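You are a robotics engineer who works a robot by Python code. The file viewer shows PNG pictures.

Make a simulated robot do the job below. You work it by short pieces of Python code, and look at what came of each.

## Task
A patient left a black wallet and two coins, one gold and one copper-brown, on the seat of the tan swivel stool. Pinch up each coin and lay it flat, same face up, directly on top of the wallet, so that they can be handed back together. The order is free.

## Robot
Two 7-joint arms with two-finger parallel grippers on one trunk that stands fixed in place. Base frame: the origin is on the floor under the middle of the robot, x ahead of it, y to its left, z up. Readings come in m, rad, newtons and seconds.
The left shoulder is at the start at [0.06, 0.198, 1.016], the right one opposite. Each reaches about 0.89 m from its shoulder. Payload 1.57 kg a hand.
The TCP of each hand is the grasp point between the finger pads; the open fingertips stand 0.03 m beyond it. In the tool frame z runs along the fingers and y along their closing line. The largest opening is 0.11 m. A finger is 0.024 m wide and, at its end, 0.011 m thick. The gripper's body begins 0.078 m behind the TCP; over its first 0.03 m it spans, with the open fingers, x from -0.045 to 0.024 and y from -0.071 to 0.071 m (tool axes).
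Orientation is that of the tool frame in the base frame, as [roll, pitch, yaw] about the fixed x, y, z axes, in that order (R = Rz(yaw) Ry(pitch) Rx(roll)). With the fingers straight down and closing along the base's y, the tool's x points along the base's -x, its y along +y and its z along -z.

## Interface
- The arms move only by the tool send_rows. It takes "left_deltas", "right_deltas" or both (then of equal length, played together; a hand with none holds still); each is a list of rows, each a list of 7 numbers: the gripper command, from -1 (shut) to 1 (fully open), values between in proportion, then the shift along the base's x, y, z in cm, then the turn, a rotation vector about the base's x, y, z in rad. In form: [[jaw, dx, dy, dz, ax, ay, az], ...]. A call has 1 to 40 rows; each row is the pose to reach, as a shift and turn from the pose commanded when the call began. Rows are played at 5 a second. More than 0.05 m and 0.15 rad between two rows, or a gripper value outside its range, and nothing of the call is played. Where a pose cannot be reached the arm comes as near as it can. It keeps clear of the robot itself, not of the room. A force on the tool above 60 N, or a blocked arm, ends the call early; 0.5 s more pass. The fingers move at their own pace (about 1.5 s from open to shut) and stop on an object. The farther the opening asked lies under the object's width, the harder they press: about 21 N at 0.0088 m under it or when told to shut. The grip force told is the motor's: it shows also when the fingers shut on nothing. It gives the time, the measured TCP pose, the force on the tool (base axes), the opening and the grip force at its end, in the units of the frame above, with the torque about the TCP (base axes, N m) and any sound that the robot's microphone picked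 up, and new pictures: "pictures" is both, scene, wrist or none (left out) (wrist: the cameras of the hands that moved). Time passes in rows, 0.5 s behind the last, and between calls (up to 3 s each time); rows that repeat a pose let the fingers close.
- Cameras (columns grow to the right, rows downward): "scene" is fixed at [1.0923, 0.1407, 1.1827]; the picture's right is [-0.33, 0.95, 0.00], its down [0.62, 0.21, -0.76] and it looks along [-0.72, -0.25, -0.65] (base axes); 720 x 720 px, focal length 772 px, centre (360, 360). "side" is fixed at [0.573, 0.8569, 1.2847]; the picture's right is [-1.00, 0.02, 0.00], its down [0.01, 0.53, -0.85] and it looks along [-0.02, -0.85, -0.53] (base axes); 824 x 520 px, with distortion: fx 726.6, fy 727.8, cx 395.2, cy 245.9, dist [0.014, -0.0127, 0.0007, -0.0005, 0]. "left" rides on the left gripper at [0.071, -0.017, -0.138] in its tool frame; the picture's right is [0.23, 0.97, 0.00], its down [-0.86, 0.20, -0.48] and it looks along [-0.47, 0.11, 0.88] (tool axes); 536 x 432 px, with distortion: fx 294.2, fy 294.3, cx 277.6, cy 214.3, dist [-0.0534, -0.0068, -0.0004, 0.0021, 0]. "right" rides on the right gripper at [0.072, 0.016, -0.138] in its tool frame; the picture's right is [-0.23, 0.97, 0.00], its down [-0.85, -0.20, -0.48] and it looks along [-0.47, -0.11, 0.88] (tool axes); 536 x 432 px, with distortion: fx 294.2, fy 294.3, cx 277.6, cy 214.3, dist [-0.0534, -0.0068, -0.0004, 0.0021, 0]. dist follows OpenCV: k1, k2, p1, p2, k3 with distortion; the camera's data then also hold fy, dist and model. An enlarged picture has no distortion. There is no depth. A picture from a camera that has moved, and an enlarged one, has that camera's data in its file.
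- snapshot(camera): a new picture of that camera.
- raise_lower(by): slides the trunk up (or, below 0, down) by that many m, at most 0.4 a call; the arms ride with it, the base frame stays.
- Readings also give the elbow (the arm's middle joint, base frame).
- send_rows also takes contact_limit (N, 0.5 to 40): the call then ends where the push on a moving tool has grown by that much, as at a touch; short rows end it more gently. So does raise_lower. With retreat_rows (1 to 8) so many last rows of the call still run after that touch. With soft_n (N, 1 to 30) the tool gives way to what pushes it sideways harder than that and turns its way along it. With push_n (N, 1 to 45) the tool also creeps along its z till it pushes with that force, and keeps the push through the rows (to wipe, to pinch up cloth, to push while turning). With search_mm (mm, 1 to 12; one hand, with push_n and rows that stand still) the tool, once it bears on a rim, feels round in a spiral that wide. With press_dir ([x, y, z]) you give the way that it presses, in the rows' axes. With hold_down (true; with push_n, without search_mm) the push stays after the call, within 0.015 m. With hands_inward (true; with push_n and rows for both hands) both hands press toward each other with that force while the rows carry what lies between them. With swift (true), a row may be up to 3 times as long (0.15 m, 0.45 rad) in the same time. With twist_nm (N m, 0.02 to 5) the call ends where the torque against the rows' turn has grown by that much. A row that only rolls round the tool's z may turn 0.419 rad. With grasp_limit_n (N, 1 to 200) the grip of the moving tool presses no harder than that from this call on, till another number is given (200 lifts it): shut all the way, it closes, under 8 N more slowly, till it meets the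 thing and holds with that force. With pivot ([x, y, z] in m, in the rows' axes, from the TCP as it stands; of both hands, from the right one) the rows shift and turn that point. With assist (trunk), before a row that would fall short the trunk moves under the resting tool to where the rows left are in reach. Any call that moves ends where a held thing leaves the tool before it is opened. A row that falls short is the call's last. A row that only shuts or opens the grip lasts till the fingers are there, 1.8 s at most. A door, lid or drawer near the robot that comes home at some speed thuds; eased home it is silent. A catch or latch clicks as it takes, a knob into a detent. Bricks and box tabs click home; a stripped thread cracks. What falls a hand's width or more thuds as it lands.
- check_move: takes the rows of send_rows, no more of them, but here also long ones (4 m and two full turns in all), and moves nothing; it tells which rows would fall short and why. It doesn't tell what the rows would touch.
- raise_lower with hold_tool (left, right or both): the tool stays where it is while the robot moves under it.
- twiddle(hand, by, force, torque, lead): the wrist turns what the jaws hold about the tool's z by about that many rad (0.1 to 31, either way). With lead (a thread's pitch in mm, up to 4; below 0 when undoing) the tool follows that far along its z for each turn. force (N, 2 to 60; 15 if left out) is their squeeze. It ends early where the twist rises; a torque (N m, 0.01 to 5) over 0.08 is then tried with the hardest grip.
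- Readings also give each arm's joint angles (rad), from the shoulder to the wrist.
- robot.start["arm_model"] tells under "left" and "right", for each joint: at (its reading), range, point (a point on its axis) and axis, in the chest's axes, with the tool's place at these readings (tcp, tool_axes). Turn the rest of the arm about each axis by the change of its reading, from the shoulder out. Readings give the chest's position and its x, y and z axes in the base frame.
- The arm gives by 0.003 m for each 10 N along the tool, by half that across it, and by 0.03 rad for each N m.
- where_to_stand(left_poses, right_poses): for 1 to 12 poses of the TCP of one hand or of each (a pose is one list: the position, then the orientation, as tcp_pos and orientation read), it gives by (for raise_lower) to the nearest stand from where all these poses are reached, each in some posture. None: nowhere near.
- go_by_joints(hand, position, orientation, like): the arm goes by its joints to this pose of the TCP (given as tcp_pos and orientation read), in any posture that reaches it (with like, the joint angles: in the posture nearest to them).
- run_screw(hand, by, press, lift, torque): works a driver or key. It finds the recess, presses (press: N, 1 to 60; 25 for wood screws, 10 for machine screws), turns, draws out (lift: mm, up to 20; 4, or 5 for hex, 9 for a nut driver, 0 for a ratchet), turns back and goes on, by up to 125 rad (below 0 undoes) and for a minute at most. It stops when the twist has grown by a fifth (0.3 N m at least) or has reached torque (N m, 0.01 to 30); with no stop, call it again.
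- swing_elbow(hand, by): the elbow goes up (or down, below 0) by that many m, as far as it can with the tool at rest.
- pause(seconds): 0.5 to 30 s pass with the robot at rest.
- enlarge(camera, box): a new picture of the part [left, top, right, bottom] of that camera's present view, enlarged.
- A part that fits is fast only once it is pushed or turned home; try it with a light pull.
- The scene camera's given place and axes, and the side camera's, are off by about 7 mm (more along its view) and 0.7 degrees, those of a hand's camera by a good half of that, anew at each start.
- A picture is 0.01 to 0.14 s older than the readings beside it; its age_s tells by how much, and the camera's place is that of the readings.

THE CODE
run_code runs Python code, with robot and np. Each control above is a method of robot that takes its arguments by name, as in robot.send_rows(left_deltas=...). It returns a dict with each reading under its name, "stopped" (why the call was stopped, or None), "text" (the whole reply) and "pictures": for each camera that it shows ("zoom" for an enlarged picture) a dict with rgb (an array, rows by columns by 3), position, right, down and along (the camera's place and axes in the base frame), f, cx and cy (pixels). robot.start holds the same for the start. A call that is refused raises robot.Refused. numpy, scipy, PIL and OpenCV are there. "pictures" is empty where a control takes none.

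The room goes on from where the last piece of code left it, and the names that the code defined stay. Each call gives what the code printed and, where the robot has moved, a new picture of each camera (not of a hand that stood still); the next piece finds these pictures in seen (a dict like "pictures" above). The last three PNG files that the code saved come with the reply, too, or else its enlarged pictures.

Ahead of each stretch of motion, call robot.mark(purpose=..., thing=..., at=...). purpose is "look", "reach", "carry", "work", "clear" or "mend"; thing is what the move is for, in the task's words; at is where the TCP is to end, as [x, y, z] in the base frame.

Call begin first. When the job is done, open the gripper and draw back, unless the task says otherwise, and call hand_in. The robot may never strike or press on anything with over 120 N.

Request:
begin()

```text
The code runs in /workdir/runs/start0.
t: 0.0
left_tcp_pos: [0.571, 0.1947, 0.8339]
left_orientation: [3.141, 0.0, -3.139]
left_ft_force: [-0.1, -0.3, 0.9]
left_moment: [-0.02, 0.01, -0.03]
left_grip_width: 0.11
left_gripper_force: 0.0
left_joint angles: [-0.038, 0.654, 0.012, 1.538, -0.426, 1.009, 0.29]
left_elbow: [0.2769, 0.2668, 1.2274]
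right_tcp_pos: [0.5482, -0.3377, 0.8457]
right_orientation: [-3.14, 0.0, 3.141]
right_ft_force: [-0.2, 0.0, 0.0]
right_moment: [-0.01, -0.03, 0.02]
right_grip_width: 0.1099
right_gripper_force: 0.1
right_joint angles: [0.033, 0.541, -0.244, 1.55, -0.257, 0.995, -0.106]
right_elbow: [0.246, -0.2948, 1.2421]
trunk travel left (down, up): [-0.464, 0.126]
chest position: [0.0013, 0.0003, 1.016]
chest axes: [[1.0, 0.0004, -0.0022], [-0.0004, 1.0, 0.0003], [0.0022, -0.0003, 1.0]]
at 0 s; pictures: scene, right, left, side
```

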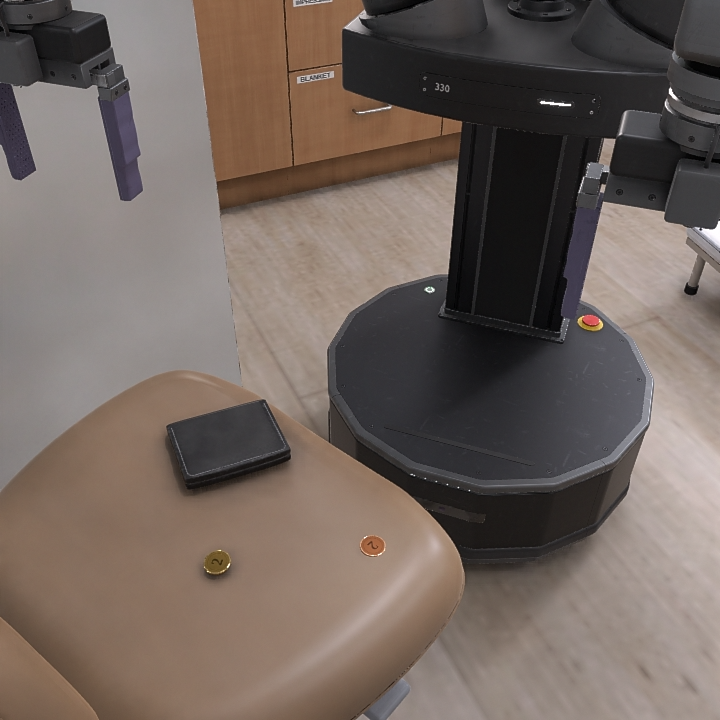

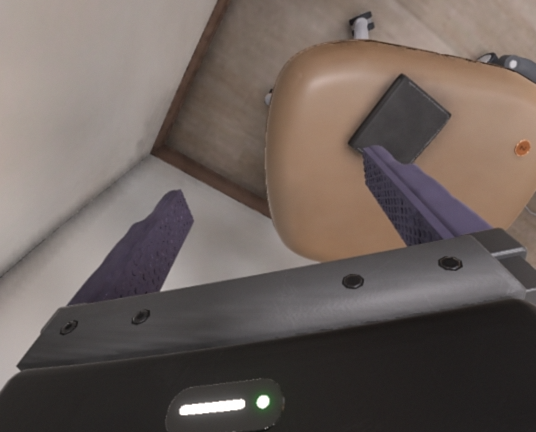

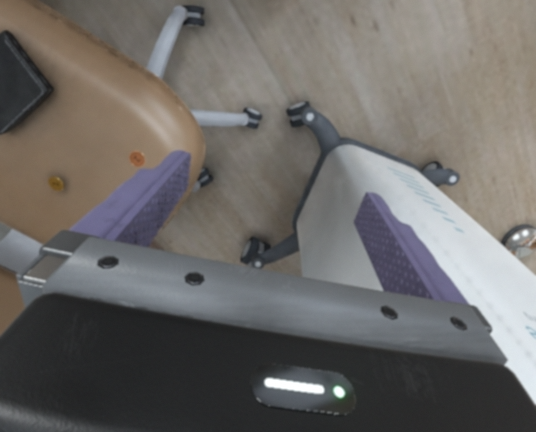

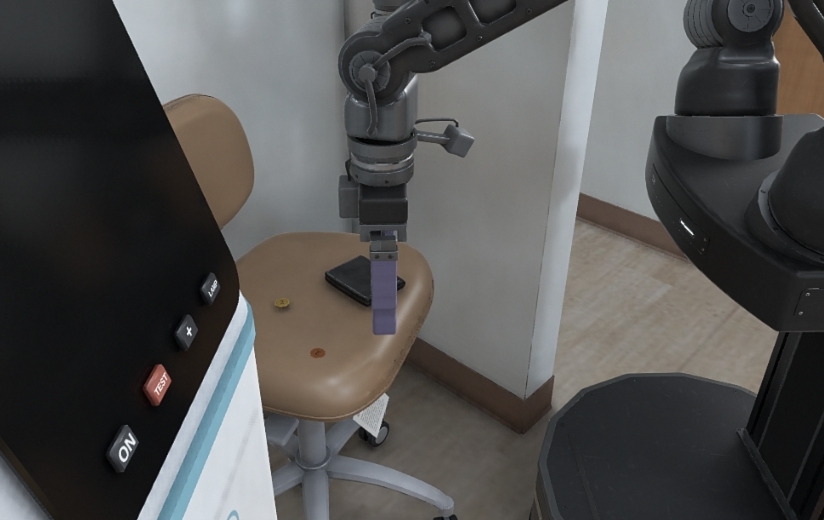

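```python
import numpy as np, cv2
from PIL import Image
print(robot.start.keys())
for k,v in robot.start['pictures'].items():
    print(k,{a:(b if a!='rgb' else b.shape) for a,b in v.items()})
print(robot.start['arm_model'])
Z={}
def zoom(cam,box,name):
    r=robot.enlarge(camera=cam,box=box)
    p=r['pictures']['zoom']; Z[name]=p
    Image.fromarray(p['rgb']).save(name+'.png')
    print(name,{a:(b if a!='rgb' else b.shape) for a,b in p.items()})
    return p
zoom('scene',[157,502,277,622],'sc_gold')
zoom('scene',[312,486,432,606],'sc_cop')
zoom('scene',[150,370,310,530],'sc_wal')
```

```text
dict_keys(['stopped', 'text', 't', 'left_tcp_pos', 'left_orientation', 'left_ft_force', 'left_moment', 'left_grip_width', 'left_gripper_force', 'left_joint angles', 'left_elbow', 'right_tcp_pos', 'right_orientation', 'right_ft_force', 'right_moment', 'right_grip_width', 'right_gripper_force', 'right_joint angles', 'right_elbow', 'trunk travel left (down, up)', 'chest position', 'chest axes', 'pictures', 'arm_model'])
scene {'position': array([1.0923, 0.1407, 1.1827]), 'right': array([-0.3257,  0.9455,  0.    ]), 'down': array([ 0.6153,  0.2119, -0.7593]), 'along': array([-0.7179, -0.2473, -0.6507]), 'f': 772.1, 'cx': 360.0, 'cy': 360.0, 'age_s': 0.097, 'rgb': (720, 720, 3)}
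right {'position': array([ 0.4764, -0.3223,  0.9847]), 'right': array([ 2.261e-01,  9.741e-01, -1.000e-04]), 'down': array([ 0.8563, -0.1987,  0.4769]), 'along': array([ 0.4645, -0.1079, -0.879 ]), 'f': 294.2, 'cx': 277.6, 'cy': 214.3, 'fy': 294.3, 'dist': array([-0.0534, -0.0068, -0.0004,  0.0021,  0.    ]), 'model': 'radial', 'age_s': 0.017, 'rgb': (432, 536, 3)}
left {'position': array([0.4999, 0.1786, 0.9733]), 'right': array([-2.277e-01,  9.737e-01,  8.000e-04]), 'down': array([0.8559, 0.1998, 0.477 ]), 'along': array([ 0.4644,  0.1092, -0.8789]), 'f': 294.2, 'cx': 277.6, 'cy': 214.3, 'fy': 294.3, 'dist': array([-0.0534, -0.0068, -0.0004,  0.0021,  0.    ]), 'model': 'radial', 'age_s': 0.042, 'rgb': (432, 536, 3)}
side {'position': array([0.573 , 0.8569, 1.2847]), 'right': array([-0.9998,  0.0213,  0.    ]), 'down': array([ 0.0112,  0.5267, -0.85  ]), 'along': array([-0.0181, -0.8498, -0.5268]), 'f': 726.6, 'cx': 395.2, 'cy': 245.9, 'fy': 727.8, 'dist': array([ 0.014 , -0.0127,  0.0007, -0.0005,  0.    ]), 'model': 'radial', 'age_s': 0.122, 'rgb': (520, 824, 3)}
{'left': {'at': [-0.03822, 0.65397, 0.01292, 1.53781, -0.42656, 1.00828, 0.28955], 'range': [[-2.25147, 2.25147], [-1.46608, 2.05949], [-2.56563, 2.56563], [0.03491, 2.56563], [-2.86234, 2.86234], [-1.41372, 1.41372], [-3.00197, 3.00197]], 'point': [[0.0581, 0.1437, -0.1502], [0.0578, 0.1987, 0.0003], [0.1138, 0.2219, 0.0701], [0.2731, 0.2669, 0.2128], [0.3812, 0.2504, 0.1839], [0.5665, 0.1955, 0.0632], [0.5668, 0.1955, -0.0068]], 'axis': [[-0.0021, 0.3432, 0.9393], [0.0389, 0.9386, -0.3428], [-0.6062, -0.2506, -0.7548], [0.0491, 0.9355, -0.35], [-0.8133, 0.2409, 0.5296], [0.2846, 0.9586, 0.001], [-0.0045, 0.0003, 1.0]], 'slides': [False, False, False, False, False, False, False], 'tcp': [0.5676, 0.1955, -0.1798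], 'tool_axes': [[-1.0, -0.0009, -0.0045], [-0.0009, 1.0, -0.0003], [0.0045, -0.0003, -1.0]]}, 'right': {'at': [0.03351, 0.5407, -0.24417, 1.54898, -0.25674, 0.99449, -0.10629], 'range': [[-2.25147, 2.25147], [-1.46608, 2.05949], [-2.56563, 2.56563], [0.03491, 2.56563], [-2.86234, 2.86234], [-1.41372, 1.41372], [-3.00197, 3.00197]], 'point': [[0.0581, -0.1432, -0.1502], [0.0578, -0.1981, 0.0004], [0.1051, -0.2268, 0.0744], [0.2454, -0.2965, 0.2269], [0.3528, -0.3172, 0.1981], [0.5432, -0.3374, 0.0746], [0.5434, -0.3374, 0.0046]], 'axis': [[0.0021, 0.3426, -0.9395], [0.0327, 0.9389, 0.3425], [0.5126, -0.3099, 0.8007], [0.2391, 0.9472, 0.2136], [0.8356, -0.0887, -0.5421], [0.1057, 0.9944, 0.0001], [0.0034, -0.0002, -1.0]], 'slides': [False, False, False, False, False, False, False], 'tcp': [0.544, -0.3374, -0.1684], 'tool_axes': [[-1.0, -0.0004, -0.0034], [-0.0004, 1.0, -0.0002], [0.0034, -0.0002, -1.0]]}}
sc_gold {'position': array([1.0923, 0.1407, 1.1827]), 'right': array([-0.3257,  0.9455,  0.    ]), 'down': array([ 0.6153,  0.2119, -0.7593]), 'along': array([-0.7179, -0.2473, -0.6507]), 'f': 4632.9, 'cx': 1218.0, 'cy': -852.0, 'age_s': 0.097, 'rgb': (720, 720, 3)}
sc_cop {'position': array([1.0923, 0.1407, 1.1827]), 'right': array([-0.3257,  0.9455,  0.    ]), 'down': array([ 0.6153,  0.2119, -0.7593]), 'along': array([-0.7179, -0.2473, -0.6507]), 'f': 4632.9, 'cx': 288.0, 'cy': -756.0, 'age_s': 0.097, 'rgb': (720, 720, 3)}
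sc_wal {'position': array([1.0923, 0.1407, 1.1827]), 'right': array([-0.3257,  0.9455,  0.    ]), 'down': array([ 0.6153,  0.2119, -0.7593]), 'along': array([-0.7179, -0.2473, -0.6507]), 'f': 3474.7, 'cx': 945.0, 'cy': -45.0, 'age_s': 0.097, 'rgb': (720, 720, 3)}
at 0 s; pictures: sc_gold.png, sc_cop.png, sc_wal.png
```

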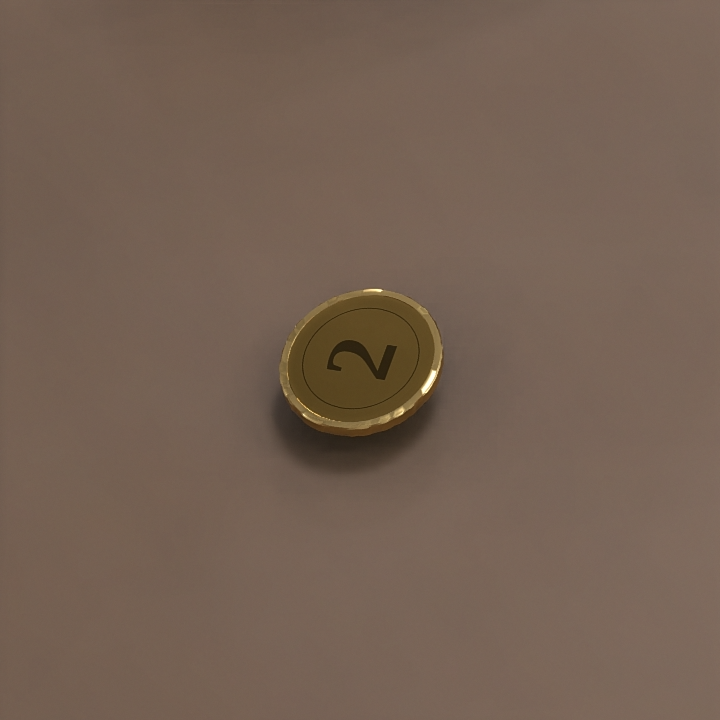

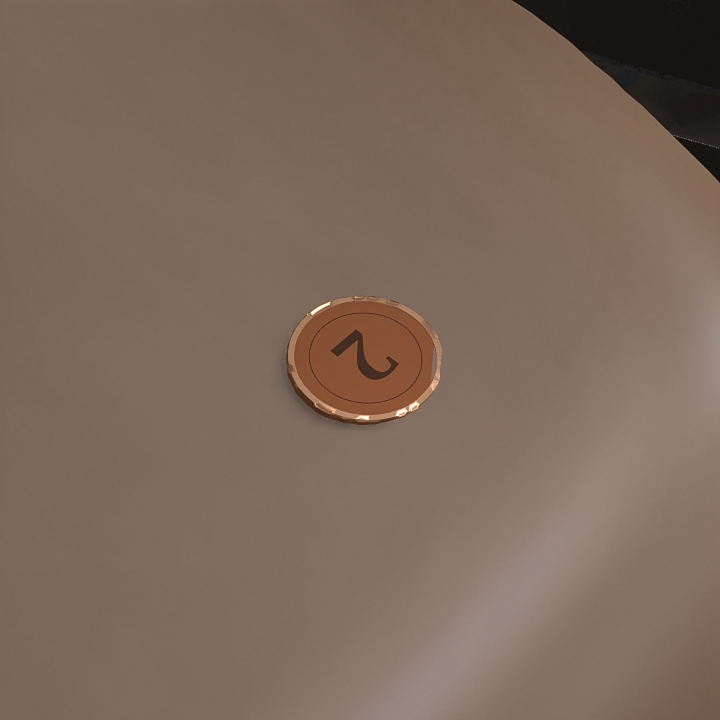

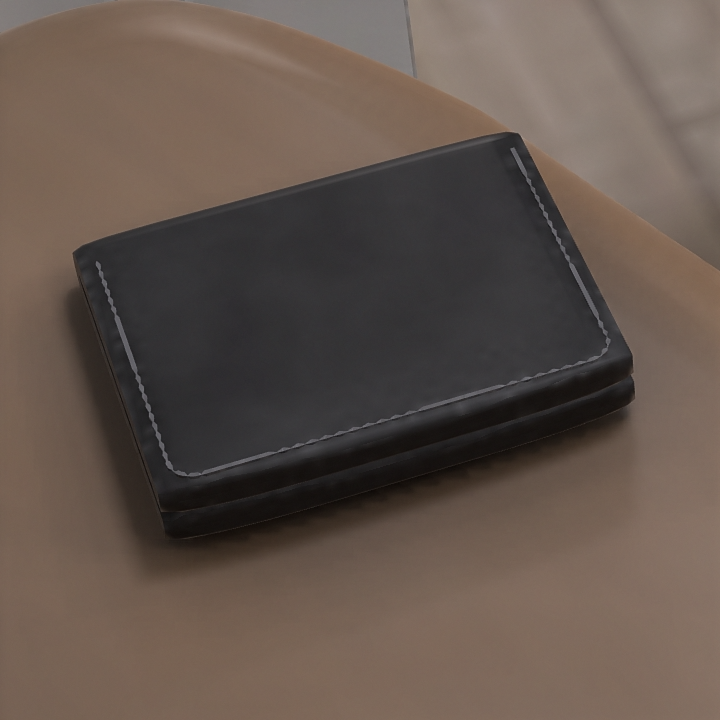

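```python
zoom('side',[252,273,342,373],'sd_coins')
zoom('side',[310,235,420,325],'sd_wal')
zoom('left',[30,120,170,220],'l_coins')
```

```text
sd_coins {'position': array([0.573 , 0.8569, 1.2847]), 'right': array([-0.9998,  0.0213,  0.    ]), 'down': array([ 0.0112,  0.5267, -0.85  ]), 'along': array([-0.0181, -0.8498, -0.5268]), 'f': 3769.0, 'cx': 920.7, 'cy': -140.1, 'age_s': 0.122, 'rgb': (517, 824, 3)}
sd_wal {'position': array([0.573 , 0.8569, 1.2847]), 'right': array([-0.9998,  0.0213,  0.    ]), 'down': array([ 0.0112,  0.5267, -0.85  ]), 'along': array([-0.0181, -0.8498, -0.5268]), 'f': 4185.9, 'cx': 585.7, 'cy': 62.5, 'age_s': 0.122, 'rgb': (517, 824, 3)}
l_coins {'position': array([0.4999, 0.1786, 0.9733]), 'right': array([-2.277e-01,  9.737e-01,  8.000e-04]), 'down': array([0.8559, 0.1998, 0.477 ]), 'along': array([ 0.4644,  0.1092, -0.8789]), 'f': 1018.5, 'cx': 912.1, 'cy': 379.4, 'age_s': 0.042, 'rgb': (434, 536, 3)}
at 0 s; pictures: sd_coins.png, sd_wal.png, l_coins.png
```

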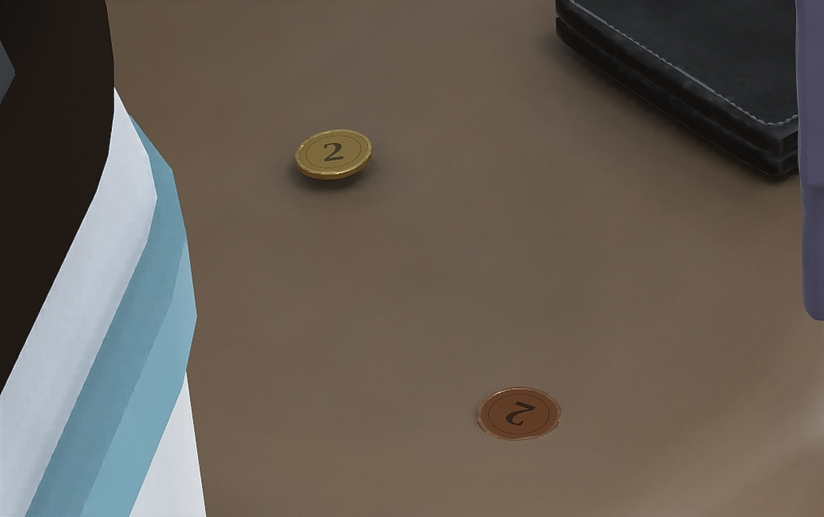

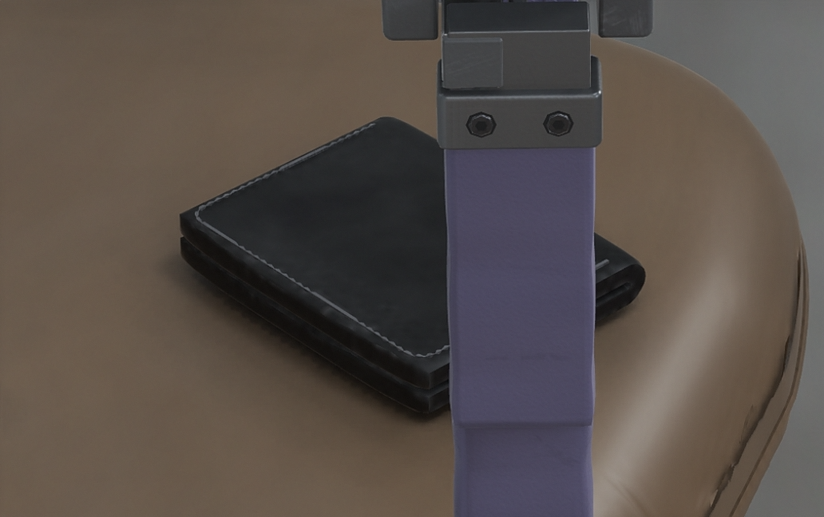

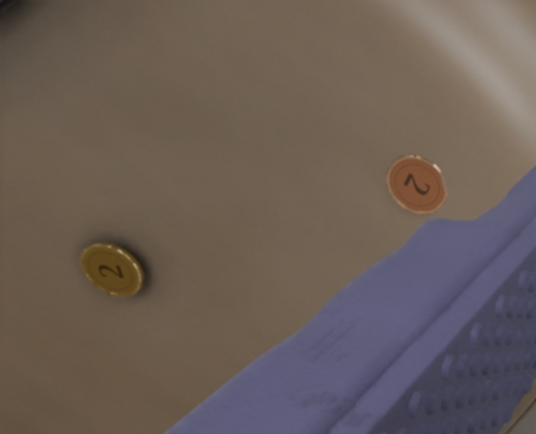

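```python
zoom('right',[330,55,470,185],'r_wal')
zoom('right',[476,118,536,178],'r_cop')
zoom('left',[0,20,120,150],'l_wal')
```

```text
r_wal {'position': array([ 0.4764, -0.3223,  0.9847]), 'right': array([ 2.261e-01,  9.741e-01, -1.000e-04]), 'down': array([ 0.8563, -0.1987,  0.4769]), 'along': array([ 0.4645, -0.1079, -0.879 ]), 'f': 932.7, 'cx': -133.0, 'cy': 526.8, 'age_s': 0.017, 'rgb': (434, 536, 3)}
r_cop {'position': array([ 0.4764, -0.3223,  0.9847]), 'right': array([ 2.261e-01,  9.741e-01, -1.000e-04]), 'down': array([ 0.8563, -0.1987,  0.4769]), 'along': array([ 0.4645, -0.1079, -0.879 ]), 'f': 1976.8, 'cx': -1330.8, 'cy': 683.5, 'age_s': 0.017, 'rgb': (434, 536, 3)}
l_wal {'position': array([0.4999, 0.1786, 0.9733]), 'right': array([-2.277e-01,  9.737e-01,  8.000e-04]), 'down': array([0.8559, 0.1998, 0.477 ]), 'along': array([ 0.4644,  0.1092, -0.8789]), 'f': 832.3, 'cx': 917.4, 'cy': 619.5, 'age_s': 0.042, 'rgb': (434, 536, 3)}
at 0 s; pictures: r_wal.png, r_cop.png, l_wal.png
```

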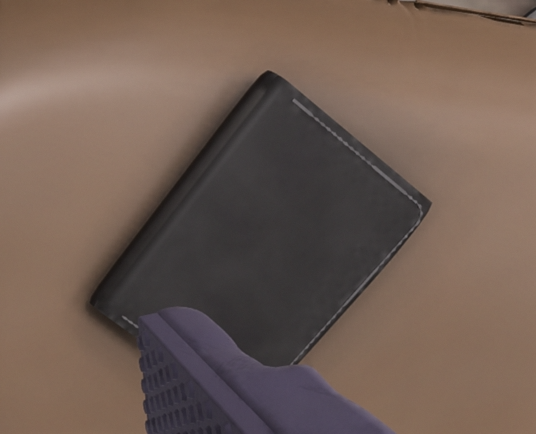

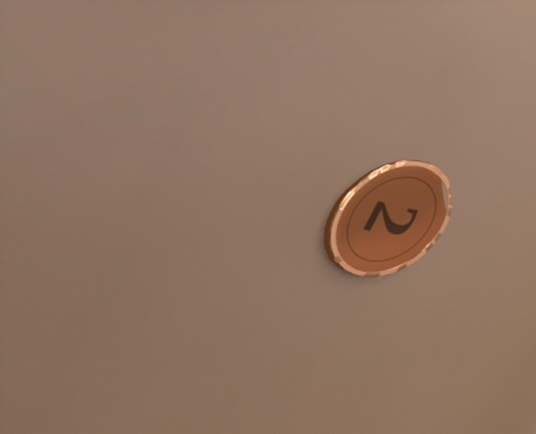

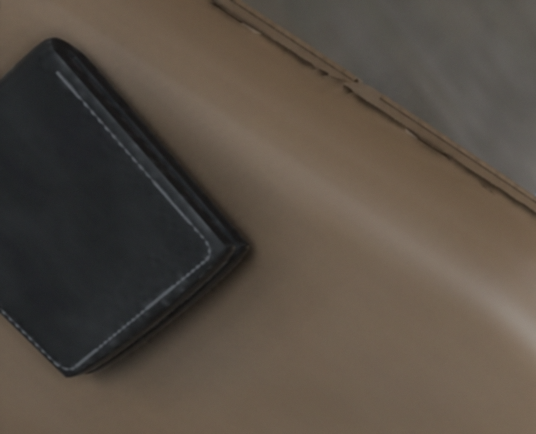

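```python
def ray(p,u,v):
    if 'dist' in p:
        K=np.array([[p['f'],0,p['cx']],[0,p['fy'],p['cy']],[0,0,1]])
        x,y=cv2.undistortPoints(np.array([[[u,v]]],float),K,np.array(p['dist']))[0,0]
    else:
        x=(u-p['cx'])/p['f']; y=(v-p['cy'])/p['f']
    d=x*p['right']+y*p['down']+p['along']
    return np.array(p['position']),d/np.linalg.norm(d)
def tri(obs):
    A=np.zeros((3,3));b=np.zeros(3);R=[]
    for p,u,v in obs:
        if isinstance(p,str):p=Z[p]
        o,d=ray(p,u,v);M=np.eye(3)-np.outer(d,d);A+=M;b+=M@o;R.append((o,M))
    X=np.linalg.solve(A,b)
    return X,[np.round(1000*M@(o-X),1) for o,M in R]
def proj(p,X):
    d=np.array(X)-p['position'];z=d@p['along']
    x=d@p['right']/z;y=d@p['down']/z
    if 'dist' in p:
        k1,k2,p1,p2,k3=p['dist'];r2=x*x+y*y
        s=1+k1*r2+k2*r2*r2
        x,y=x*s+2*p1*x*y+p2*(r2+2*x*x),y*s+p1*(r2+2*y*y)+2*p2*x*y
    return np.array([p['cx']+p['f']*x,p['cy']+p.get('fy',p['f'])*y]).T
def onz(p,u,v,z):
    o,d=ray(p,u,v);return o+d*(z-o[2])/d[2]
np.set_printoptions(precision=4,suppress=True,linewidth=150)
OBS={'gold':[('sc_gold',361,358),('sd_coins',333.5,152),('l_coins',111.5,269.5)],
'cop':[('sc_cop',365.5,357.5),('sd_coins',519,413),('l_coins',417,184.5),('r_cop',391.5,218.5)],
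'wA':[('sc_wal',514,149),('sd_wal',607,261),('r_wal',293.5,100),('l_wal',57,72)],
'wB':[('sc_wal',98,262),('sd_wal',374,124.5),('r_wal',123,317)],
'wC':[('sc_wal',606,352),('sd_wal',424,355),('r_wal',422,211),('l_wal',210,251)],
'wD':[('sc_wal',177,472),('sd_wal',196,214),('l_wal',68,369)]}
P={}
for k,o in OBS.items():
    X,r=tri(o);P[k]=X;print(k,X,r)
for n in ['sc_gold','sc_cop']:
    p=Z[n]
print('gold dia',163/4632.9*((P['gold']-p['position'])@p['along']),'cop dia',155/4632.9*((P['cop']-p['position'])@p['along']))
```

```text
gold [ 0.7381 -0.1181  0.5731] [array([-1.3, -3.6,  2.3]), array([1.2, 0. , 0.2]), array([ 0.1,  3.6, -2.5])]
cop [0.6705 0.0089 0.5699] [array([-0.8, -0.8,  0.8]), array([ 1.2, -0.7,  1. ]), array([ 0.7,  2.3, -0.7]), array([-1.1, -0.8, -1.1])]
wA [ 0.5425 -0.1625  0.5833] [array([-3.4, -0.2,  3.3]), array([ 2.5, -0.2,  0.3]), array([-1.5, -2.5, -1.2]), array([ 2.4,  3. , -2.3])]
wB [ 0.612  -0.2387  0.5866] [array([-2.8, -0.3,  2.4]), array([ 3.4,  1.4, -2. ]), array([-0.6, -1.1, -0.4])]
wC [ 0.5971 -0.113   0.585 ] [array([-2.1, -1. ,  2.2]), array([ 1.3, -0.5,  0.8]), array([-1.6, -1.6, -1.3]), array([ 2.5,  3.1, -1.7])]
wD [ 0.6658 -0.1833  0.5889] [array([-1.9, -4.3,  3.7]), array([ 1.3,  0.4, -0.4]), array([ 0.5,  3.9, -3.4])]
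gold dia 0.025153151833829403 cop dia 0.024562400086448746
at 0 s; pictures: none, as the robot has not moved
```

```python
zoom('scene',[80,110,200,230],'sc_rf')
zoom('side',[340,275,430,355],'sd_lf')
zoom('right',[110,170,230,290],'r_f1')
from scipy.spatial.transform import Rotation as Rot
R0=Rot.from_euler('xyz',[np.pi,0,np.pi])
def ori(tilt,yaw):
    # fingers lean toward heading yaw by tilt
    return Rot.from_rotvec([0,0,yaw])*Rot.from_rotvec([0,-tilt,0])*R0
for name in ['gold','cop']:
  for hand in ['right','left']:
    for t in [0,4,8,10,12,15,20]:
        sh=np.array([0.06,-0.198 if hand=='right' else 0.198])
        yaw=np.arctan2(P[name][1]-sh[1],P[name][0]-sh[0])
        R=ori(np.radians(t),yaw)
        pos=P[name]-R.apply([0,0,0.028])
        try:
            r=robot.where_to_stand(**{hand+'_poses':[list(pos)+list(R.as_euler('xyz'))]})
            print(name,hand,t,r['text'])
        except Exception as e: print(name,hand,t,e)
```

```text
sc_rf {'position': array([1.0923, 0.1407, 1.1827]), 'right': array([-0.3257,  0.9455,  0.    ]), 'down': array([ 0.6153,  0.2119, -0.7593]), 'along': array([-0.7179, -0.2473, -0.6507]), 'f': 4632.9, 'cx': 1680.0, 'cy': 1500.0, 'age_s': 0.097, 'rgb': (720, 720, 3)}
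sd_lf {'position': array([0.573 , 0.8569, 1.2847]), 'right': array([-0.9998,  0.0213,  0.    ]), 'down': array([ 0.0112,  0.5267, -0.85  ]), 'along': array([-0.0181, -0.8498, -0.5268]), 'f': 4711.3, 'cx': 477.9, 'cy': -188.4, 'age_s': 0.122, 'rgb': (517, 824, 3)}
r_f1 {'position': array([ 0.4764, -0.3223,  0.9847]), 'right': array([ 0.2261,  0.9741, -0.0001]), 'down': array([ 0.8563, -0.1987,  0.4769]), 'along': array([ 0.4645, -0.1079, -0.879 ]), 'f': 1038.1, 'cx': 656.0, 'cy': 159.7, 'age_s': 0.017, 'rgb': (434, 536, 3)}
gold right 0 by: None
gold right 4 by: None
gold right 8 by: None
gold right 10 by: None
gold right 12 by: None
gold right 15 by: -0.2
gold right 20 by: -0.2
gold left 0 by: None
gold left 4 by: None
gold left 8 by: None
gold left 10 by: None
gold left 12 by: None
gold left 15 by: None
gold left 20 by: None
cop right 0 by: None
cop right 4 by: None
cop right 8 by: -0.1
cop right 10 by: -0.1
cop right 12 by: -0.1
cop right 15 by: -0.2
cop right 20 by: -0.2
cop left 0 by: None
cop left 4 by: None
cop left 8 by: -0.1
cop left 10 by: -0.1
cop left 12 by: -0.1
cop left 15 by: -0.2
cop left 20 by: -0.2
at 0 s; pictures: scene, side, sc_rf.png, sd_lf.png, r_f1.png
```

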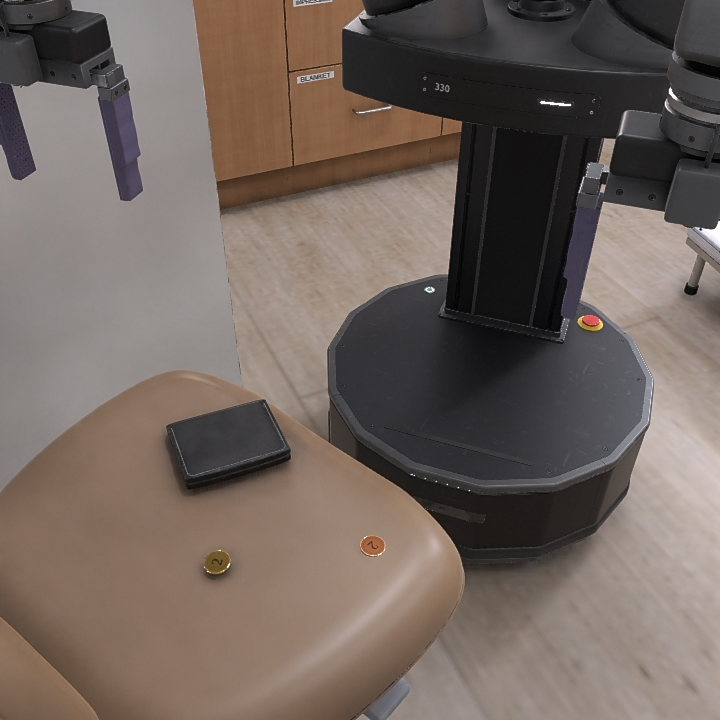

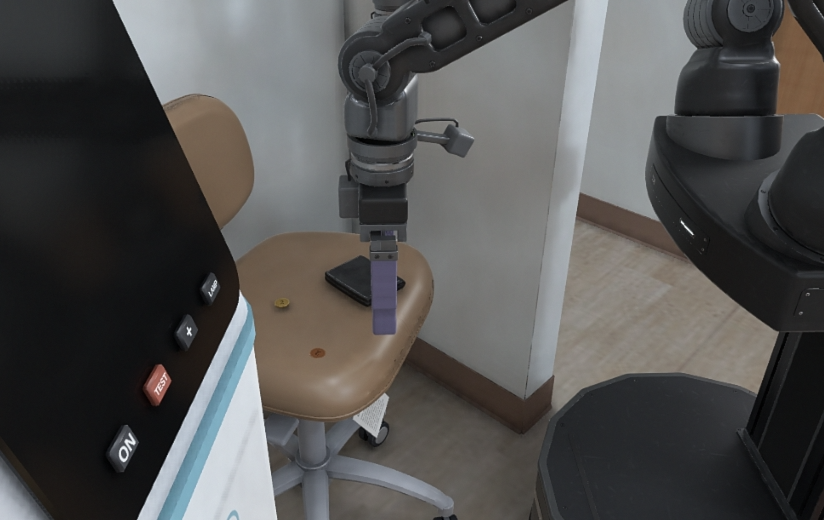

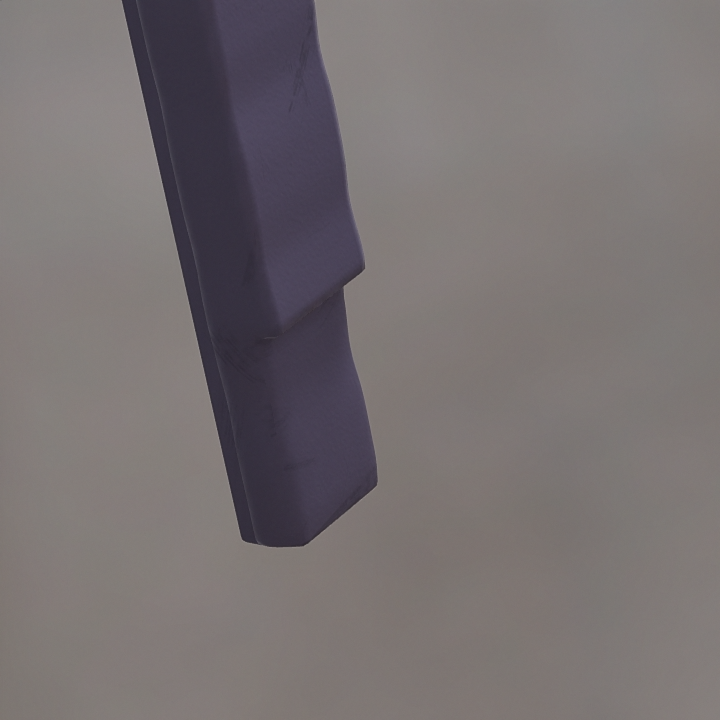

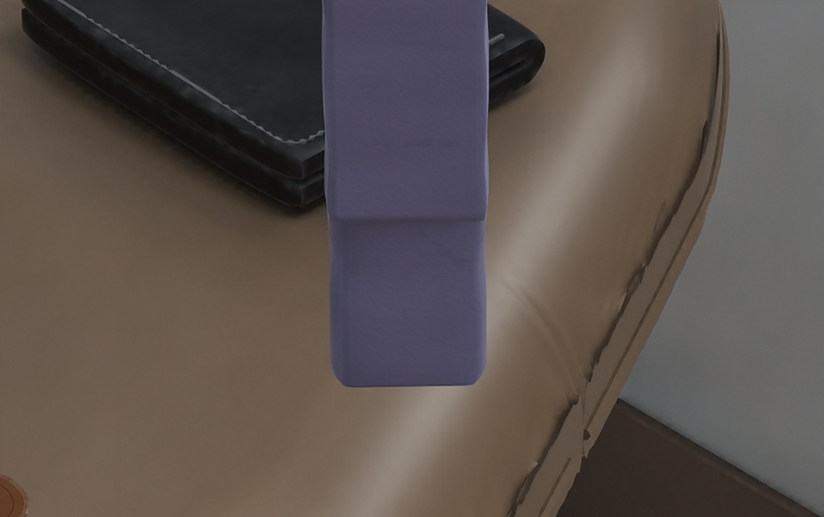

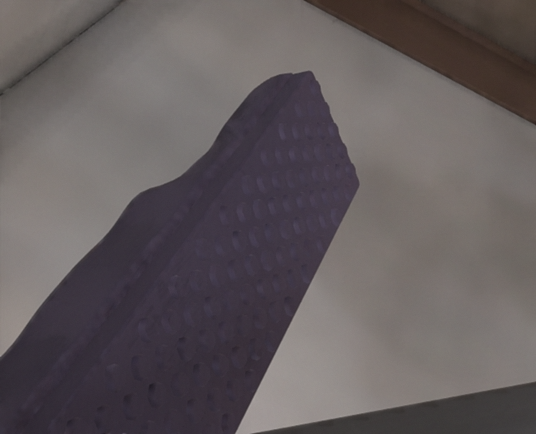

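```python
S=robot.start['pictures']
for uv in [(162,149),(229,0),(266,202)]: print('wall floor R',onz(S['right'],*uv,0))
for uv in [(522,433),(553,405),(410,362)]: print('wall floor side',onz(S['side'],*uv,0))
for uv in [(298,113),(255,250),(435,172)]: print('cart wheel',onz(S['left'],*uv,0.03))
for uv in [(464,580),(430,512),(240,387),(175,371),(0,490),(360,715)]: print('seat',onz(S['scene'],*uv,0.555))
for uv in [(205,95),(253,175),(225,225)]:
    o,d=ray(S['side'],*uv)
    print('back',[o+d*(y-o[1])/d[1] for y in (-0.35,-0.25,-0.15)])
for uv in [(0,617),(98,718)]:
    print('back sc',[onz(S['scene'],*uv,z) for z in (0.7,0.8,0.9)])
zoom('side',[262,290,302,316],'sd_gold')
zoom('side',[298,340,338,366],'sd_cop')
zoom('left',[37,168,77,200],'l_gold')
zoom('left',[117,143,157,175],'l_cop')
```

```text
wall floor R [ 0.6581 -0.7731  0.    ]
wall floor R [ 0.3014 -0.4225  0.    ]
wall floor R [ 0.9362 -0.4735  0.    ]
wall floor side [ 0.2462 -0.3691  0.    ]
wall floor side [ 0.1536 -0.4601  0.    ]
wall floor side [ 0.5018 -0.6278  0.    ]
cart wheel [0.6374 0.2759 0.03  ]
cart wheel [1.1731 0.2458 0.03  ]
cart wheel [0.7149 0.7839 0.03  ]
seat [0.6677 0.0976 0.555 ]
seat [0.601  0.0467 0.555 ]
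seat [ 0.4938 -0.2178  0.555 ]
seat [ 0.4935 -0.3061  0.555 ]
seat [ 0.7195 -0.3854  0.555 ]
seat [0.8192 0.0466 0.555 ]
back [array([ 0.8744, -0.35  ,  0.8458]), array([ 0.8495, -0.25  ,  0.8822]), array([ 0.8245, -0.15  ,  0.9185])]
back [array([ 0.8081, -0.35  ,  0.6927]), array([ 0.7886, -0.25  ,  0.7418]), array([ 0.7691, -0.15  ,  0.7908])]
back [array([ 0.872 , -0.35  ,  0.5877]), array([ 0.8472, -0.25  ,  0.6455]), array([ 0.8225, -0.15  ,  0.7032])]
back sc [array([ 0.8993, -0.1893,  0.7   ]), array([ 0.9393, -0.1209,  0.8   ]), array([ 0.9793, -0.0526,  0.9   ])]
back sc [array([ 0.9373, -0.0855,  0.7   ]), array([ 0.9694, -0.0386,  0.8   ]), array([1.0015, 0.0082, 0.9   ])]
sd_gold {'position': array([0.573 , 0.8569, 1.2847]), 'right': array([-0.9998,  0.0213,  0.    ]), 'down': array([ 0.0112,  0.5267, -0.85  ]), 'along': array([-0.0181, -0.8498, -0.5268]), 'f': 10934.8, 'cx': 2114.2, 'cy': -598.6, 'age_s': 0.122, 'rgb': (517, 824, 3)}
sd_cop {'position': array([0.573 , 0.8569, 1.2847]), 'right': array([-0.9998,  0.0213,  0.    ]), 'down': array([ 0.0112,  0.5267, -0.85  ]), 'along': array([-0.0181, -0.8498, -0.5268]), 'f': 10934.8, 'cx': 1572.5, 'cy': -1349.2, 'age_s': 0.122, 'rgb': (517, 824, 3)}
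l_gold {'position': array([0.4999, 0.1786, 0.9733]), 'right': array([-0.2277,  0.9737,  0.0008]), 'down': array([0.8559, 0.1998, 0.477 ]), 'along': array([ 0.4644,  0.1092, -0.8789]), 'f': 3432.2, 'cx': 2955.8, 'cy': 585.7, 'age_s': 0.042, 'rgb': (434, 536, 3)}
l_cop {'position': array([0.4999, 0.1786, 0.9733]), 'right': array([-0.2277,  0.9737,  0.0008]), 'down': array([0.8559, 0.1998, 0.477 ]), 'along': array([ 0.4644,  0.1092, -0.8789]), 'f': 3712.9, 'cx': 2078.1, 'cy': 927.7, 'age_s': 0.042, 'rgb': (434, 536, 3)}
at 0 s; pictures: sd_cop.png, l_gold.png, l_cop.png
```

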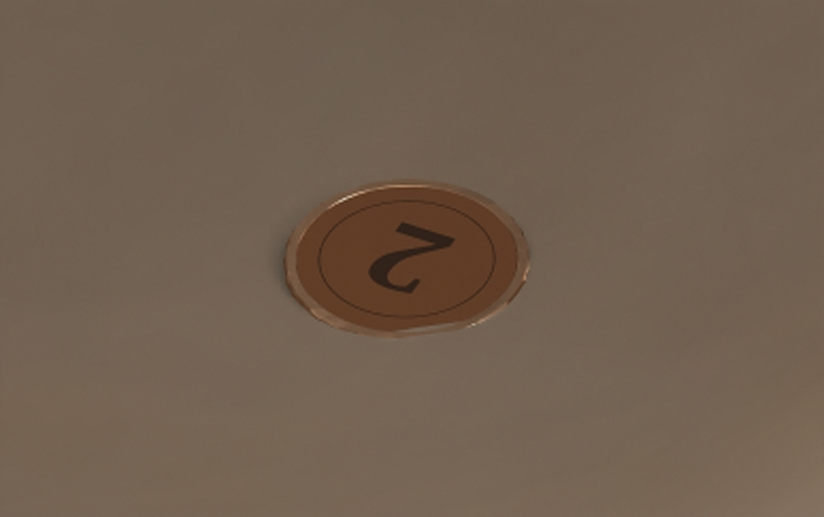

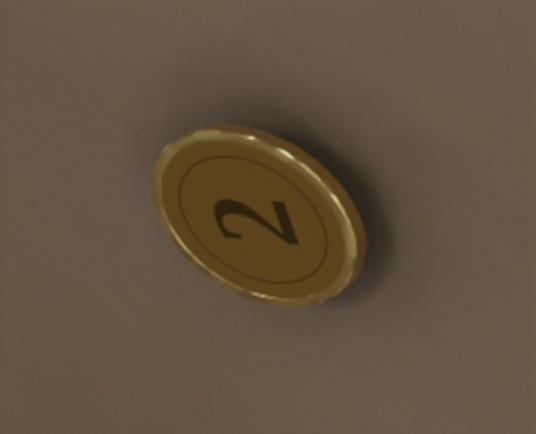

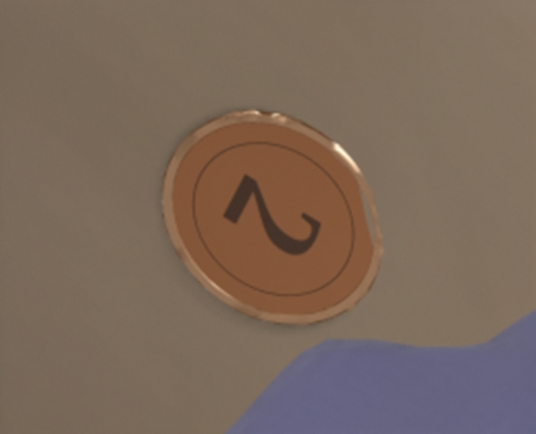

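```python
from scipy.ndimage import map_coordinates,gaussian_filter
from scipy.optimize import least_squares,minimize
def circ(C,n,r,N=120):
    n=np.array(n)/np.linalg.norm(n);a=np.cross([0,1,0],n);a/=np.linalg.norm(a);b=np.cross(n,a)
    t=np.linspace(0,2*np.pi,N,endpoint=False)
    return C+r*(np.outer(np.cos(t),a)+np.outer(np.sin(t),b))
def ringpts(p,uv,z,r0=0.0088,show=None):
    g=p['rgb'].astype(float).mean(2)
    C=onz(p,*uv,z);q=proj(p,circ(C,[0,0,1],r0));c=np.array(uv,float)
    rad=np.linalg.norm(q-c,axis=1).mean();s=max(0.6,rad/70)
    resp=(gaussian_filter(g,s*2.5)-gaussian_filter(g,s))/gaussian_filter(g,s*2.5)
    resp2=np.clip(resp,0,0.05)
    best=None
    for r in np.arange(r0*0.9,r0*1.1,r0*0.01):
      for nx in np.arange(-0.16,0.161,0.02):
        for ny in np.arange(-0.16,0.161,0.02):
            q=proj(p,circ(C,[nx,ny,1],r));v=map_coordinates(resp2,[q[:,1],q[:,0]],order=1).mean()
            if best is None or v>best[0]:best=(v,q)
    q=best[1]
    for it in range(3):
        ks=np.linspace(0.94,1.06,61);pts=[]
        for a in q:
            l=c+np.outer(ks,a-c);v=map_coordinates(resp,[l[:,1],l[:,0]],order=3,prefilter=False);pts.append(l[v.argmax()])
        pts=np.array(pts)
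        e=cv2.fitEllipse(pts.astype(np.float32))
        c=np.array(e[0]);th=np.radians(e[2]);t=np.linspace(0,2*np.pi,120,endpoint=False)
        Rm=np.array([[np.cos(th),-np.sin(th)],[np.sin(th),np.cos(th)]])
        q=c+(Rm@np.array([e[1][0]/2*np.cos(t),e[1][1]/2*np.sin(t)])).T
    return pts
def fitring(p,pts,z):
    D=np.array([ray(p,*a)[1] for a in pts]);o=p['position']
    C0=onz(p,*pts.mean(0),z)
    def f(x):
        C=np.array([x[0],x[1],z]);n=np.array([x[2],x[3],1])
        X=o+D*(((C-o)@n)/(D@n))[:,None]
        return (np.linalg.norm(X-C,axis=1)-x[4])*1000
    s=least_squares(f,[C0[0],C0[1],0,0,0.009],loss='soft_l1',f_scale=0.05,x_scale=[.001,.001,.1,.1,.001])
    return s.x,np.std(s.fun)
RING={}
for n,uv,z in [('sc_gold',(361,358),.573),('l_gold',(253,220),.573),('sd_gold',None,.573),('sc_cop',(365.5,357.5),.57),('sd_cop',(407,259),.57),('l_cop',(273.5,219),.57),('r_cop',(391.5,218.5),.57)]:
    if uv is None: uv=proj(Z[n],onz(Z['sd_coins'],333.5,152,z))
    pts=ringpts(Z[n],uv,z);RING[n]=pts
    x,sd=fitring(Z[n],pts,z);print(n,x[:4],'r',round(x[4]*1000,3),sd)
```

```text
sc_gold [ 0.7354 -0.1229  0.0385 -0.0069] r 8.961 0.012781818419948819
l_gold [ 0.7376 -0.1135  0.0444 -0.0133] r 8.659 0.018116205253739383
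sd_gold [ 0.7395 -0.1188  0.0443 -0.0063] r 8.73 0.04301484469840704
sc_cop [ 0.6691  0.0079 -0.066   0.0196] r 8.952 0.016778560824822937
sd_cop [ 0.6719  0.0074 -0.0611  0.0171] r 8.737 0.028893824723955346
l_cop [ 0.6711  0.0114 -0.0588  0.0144] r 8.659 0.014177635059329076
r_cop [ 0.669   0.0071 -0.0612  0.0174] r 8.815 0.010651061366032397
at 0 s; pictures: none, as the robot has not moved
```

View /workdir/runs/start0/sd_gold.png

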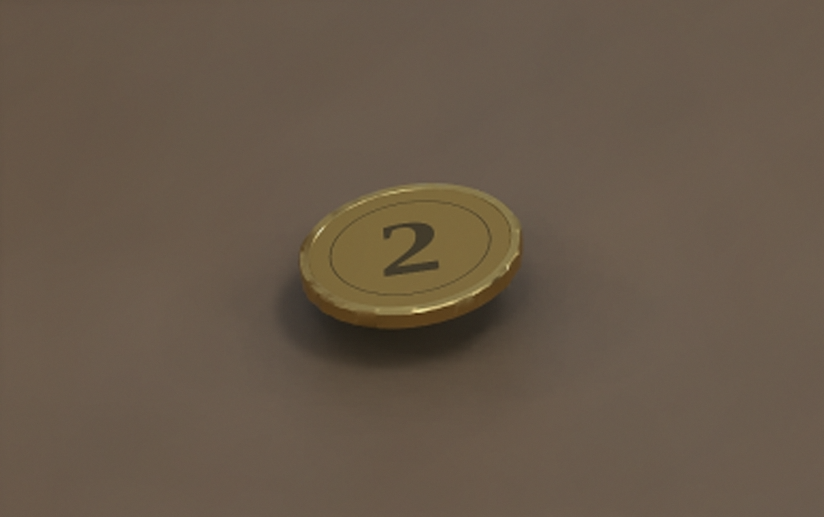

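```python
AM=robot.start['arm_model']
def fk(hand,q,chest=np.array([0.0013,0.0003,1.016]),cax=None):
    m=AM[hand];R=np.eye(3);t=np.zeros(3);el=None
    for i in range(7):
        a=np.array(m['axis'][i]);a=a/np.linalg.norm(a);p=np.array(m['point'][i])
        if i==3: el=R@p+t
        Ri=Rot.from_rotvec(a*(q[i]-m['at'][i])).as_matrix();ti=p-Ri@p
        t=R@ti+t;R=R@Ri
    return R@np.array(m['tcp'])+t+chest,R@np.array(m['tool_axes']).T,el+chest
def ik(hand,pos,R,h,q0=None,marg=0.04):
    m=AM[hand];rg=np.array(m['range']);q0=np.array(m['at'] if q0 is None else q0)
    def f(q):
        p,Rm,_=fk(hand,q,np.array([0.0013,0.0003,h]))
        return np.r_[(p-pos)*1000,Rot.from_matrix(Rm@R.as_matrix().T).as_rotvec()*2000,(q-q0)*0.02]
    s=least_squares(f,np.clip(q0,rg[:,0]+marg+1e-3,rg[:,1]-marg-1e-3),bounds=(rg[:,0]+marg,rg[:,1]-marg),max_nfev=60)
    return s.x,np.linalg.norm(s.fun[:6])
print(fk('right',robot.start['right_joint angles']))
for name,ts in [('gold',[10,11,12,13,14,16]),('cop',[2,4,6,8])]:
    yaw=np.arctan2(P[name][1]+0.198,P[name][0]-0.06)
    for t in ts:
        R=ori(np.radians(t),yaw)
        pos=P[name]-[0,0,0.002]-R.apply([0.009,0,0.03])
        out=[]
        for h in [0.96,0.93,0.90,0.87,0.84]:
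            q,e=ik('right',pos,R,h);out.append((h,round(e,1),round(q[3],2),round(q[5],2)))
        print(name,t,np.degrees(yaw).round(1),[tuple(float(a) for a in o) for o in out])
```

```text
(array([ 0.5449, -0.3366,  0.8473]), array([[-1.    , -0.0012,  0.0018],
       [-0.0012,  1.    , -0.    ],
       [-0.0018, -0.    , -1.    ]]), array([ 0.2468, -0.2961,  1.2429]))
gold 10 6.7 [(0.96, 8.9, 0.22, 1.11), (0.93, 4.1, 0.22, 1.15), (0.9, 0.7, 0.22, 1.2), (0.87, 0.0, 0.35, 1.19), (0.84, 0.0, 0.38, 1.22)]
gold 11 6.7 [(0.96, 4.4, 0.22, 1.09), (0.93, 0.0, 0.3, 1.1), (0.9, 0.0, 0.44, 1.08), (0.87, 0.0, 0.5, 1.1), (0.84, 0.0, 0.51, 1.14)]
gold 12 6.7 [(0.96, 0.0, 0.25, 1.06), (0.93, 0.0, 0.47, 1.0), (0.9, 0.0, 0.55, 1.01), (0.87, 0.0, 0.59, 1.04), (0.84, 0.0, 0.6, 1.08)]
gold 13 6.7 [(0.96, 0.0, 0.46, 0.94), (0.93, 0.0, 0.57, 0.93), (0.9, 0.0, 0.63, 0.95), (0.87, 0.0, 0.66, 0.99), (0.84, 0.0, 0.67, 1.03)]
gold 14 6.7 [(0.96, 0.0, 0.56, 0.87), (0.93, 0.0, 0.64, 0.88), (0.9, 0.0, 0.69, 0.9), (0.87, 0.0, 0.72, 0.94), (0.84, 0.0, 0.73, 0.98)]
gold 16 6.7 [(0.96, 0.0, 0.69, 0.77), (0.93, 0.0, 0.76, 0.78), (0.9, 0.0, 0.8, 0.81), (0.87, 0.0, 0.83, 0.85), (0.84, 0.0, 0.84, 0.89)]
cop 2 18.7 [(0.96, 8.6, 0.22, 1.25), (0.93, 3.9, 0.22, 1.29), (0.9, 0.5, 0.22, 1.34), (0.87, 0.0, 0.36, 1.32), (0.84, 0.0, 0.39, 1.35)]
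cop 4 18.7 [(0.96, 0.0, 0.31, 1.17), (0.93, 0.0, 0.49, 1.13), (0.9, 0.0, 0.56, 1.14), (0.87, 0.0, 0.6, 1.18), (0.84, 0.0, 0.61, 1.22)]
cop 6 18.7 [(0.96, 0.0, 0.57, 1.01), (0.93, 0.0, 0.65, 1.02), (0.9, 0.0, 0.7, 1.04), (0.87, 0.0, 0.73, 1.08), (0.84, 0.0, 0.74, 1.12)]
cop 8 18.7 [(0.96, 0.0, 0.71, 0.9), (0.93, 0.0, 0.77, 0.92), (0.9, 0.0, 0.81, 0.95), (0.87, 0.0, 0.84, 0.99), (0.84, 0.0, 0.84, 1.03)]
at 0 s; pictures: none, as the robot has not moved
```

```python
p0=np.array(robot.start['right_tcp_pos']);Rs=Rot.from_euler('xyz',robot.start['right_orientation'])
for name,ts in [('gold',[11,12,13,14,15,16,18]),('cop',[3,4,5,6,8])]:
    yaw=np.arctan2(P[name][1]+0.198,P[name][0]-0.06)
    for t in ts:
        R=ori(np.radians(t),yaw)
        pos=P[name]-[0,0,0.002]-R.apply([0.009,0,0.03])
        for dz in [0.14]:
            row=[0]+list((pos+[0,0,dz]-p0)*100)+list((R*Rs.inv()).as_rotvec())
            r=robot.check_move(right_deltas=[row])
            print(name,t,dz,r['text'][:400])
```

```text
gold 11 0.14 every row is in reach
gold 12 0.14 every row is in reach
gold 13 0.14 every row is in reach
gold 14 0.14 every row is in reach
gold 15 0.14 every row is in reach
gold 16 0.14 every row is in reach
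gold 18 0.14 every row is in reach
cop 3 0.14 every row is in reach
cop 4 0.14 every row is in reach
cop 5 0.14 every row is in reach
cop 6 0.14 every row is in reach
cop 8 0.14 every row is in reach
at 0 s; pictures: scene, side
```

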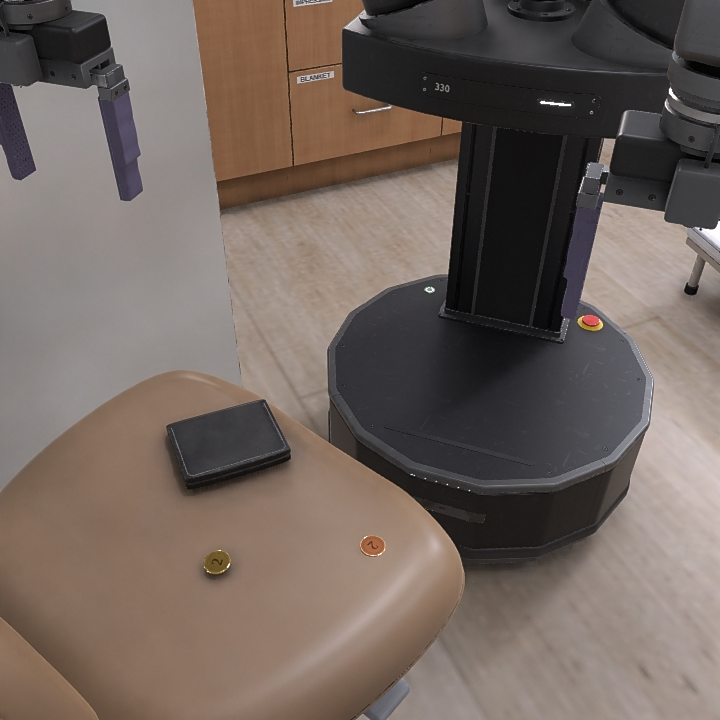

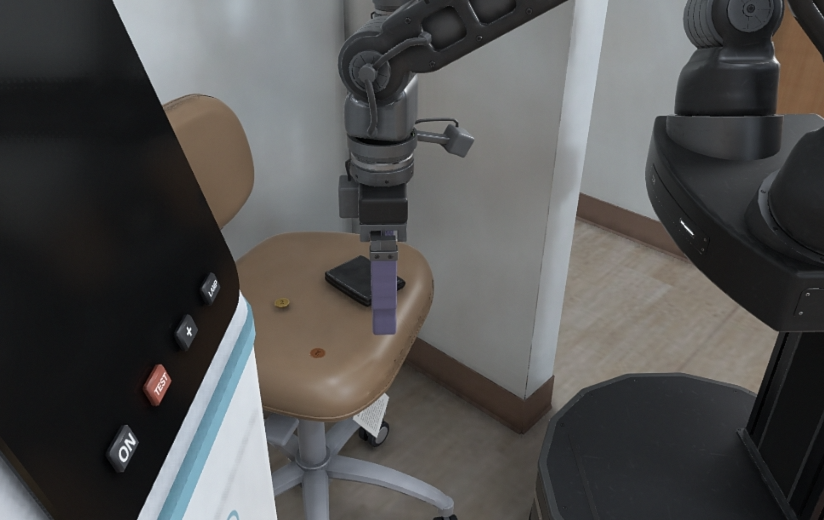

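```python
zoom('right',[150,175,220,235],'r0_fL')
zoom('right',[340,130,410,190],'r0_fR')
ST={'r0':robot.start}
def frame(n,lean,yaw):
    # tool orientation: closing line level with the plane of normal n, fingers leaning by `lean` (from the normal) toward heading yaw
    n=np.array(n,float);n/=np.linalg.norm(n)
    h=np.array([np.cos(yaw),np.sin(yaw),0]);h-=n*(h@n);h/=np.linalg.norm(h)
    y=np.cross(n,h);z=-n*np.cos(lean)+h*np.sin(lean);x=np.cross(y,z)
    return Rot.from_matrix(np.c_[x,y,z])
Ncop=np.array([-0.061,0.017,1]);Ngold=np.array([0.043,-0.009,1])
Rc=frame(Ncop,np.radians(0.5),np.radians(15))
gc=P['cop']-[0,0,0.0024]-Rc.apply([0,0,0.03])
print(gc,ik('right',gc,Rc,0.876))
robot.mark(purpose='reach',thing='copper-brown coin',at=list(gc))
r=robot.raise_lower(by=-0.14);print(r['text']);ST['r1']=r
```

```text
r0_fL {'position': array([ 0.4764, -0.3223,  0.9847]), 'right': array([ 0.2261,  0.9741, -0.0001]), 'down': array([ 0.8563, -0.1987,  0.4769]), 'along': array([ 0.4645, -0.1079, -0.879 ]), 'f': 2102.5, 'cx': 937.0, 'cy': 284.1, 'age_s': 0.017, 'rgb': (434, 536, 3)}
r0_fR {'position': array([ 0.4764, -0.3223,  0.9847]), 'right': array([ 0.2261,  0.9741, -0.0001]), 'down': array([ 0.8563, -0.1987,  0.4769]), 'along': array([ 0.4645, -0.1079, -0.879 ]), 'f': 2089.3, 'cx': -429.9, 'cy': 606.6, 'age_s': 0.017, 'rgb': (434, 536, 3)}
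[0.6684 0.0093 0.5975] (array([-0.3719,  1.3918, -0.1962,  0.6866, -0.1918,  1.1288,  0.1441]), np.float64(8.019893830073395e-05))
t: 2.3
left_tcp_pos: [0.5713, 0.1943, 0.6942]
left_orientation: [3.141, 0.0, -3.139]
left_ft_force: [0.4, 0.5, -0.3]
left_moment: [-0.01, -0.01, 0.03]
left_grip_width: 0.11
left_gripper_force: 0.1
left_joint angles: [-0.04, 0.656, 0.01, 1.534, -0.424, 1.009, 0.29]
left_elbow: [0.2773, 0.2645, 1.0888]
right_tcp_pos: [0.5476, -0.338, 0.7056]
right_orientation: [-3.14, 0.0, -3.141]
right_ft_force: [0.1, -0.1, -0.6]
right_moment: [0.04, -0.03, 0.02]
right_grip_width: 0.1099
right_gripper_force: 0.0
right_joint angles: [0.033, 0.543, -0.244, 1.546, -0.257, 0.997, -0.106]
right_elbow: [0.2477, -0.2941, 1.1022]
trunk travel left (down, up): [-0.324, 0.266]
chest position: [0.0019, -0.0009, 0.8767]
chest axes: [[1.0, 0.0, -0.0022], [0.0, 1.0, 0.0003], [0.0022, -0.0003, 1.0]]
at 2 s; pictures: scene, right, left, side, r0_fL.png, r0_fR.png
```

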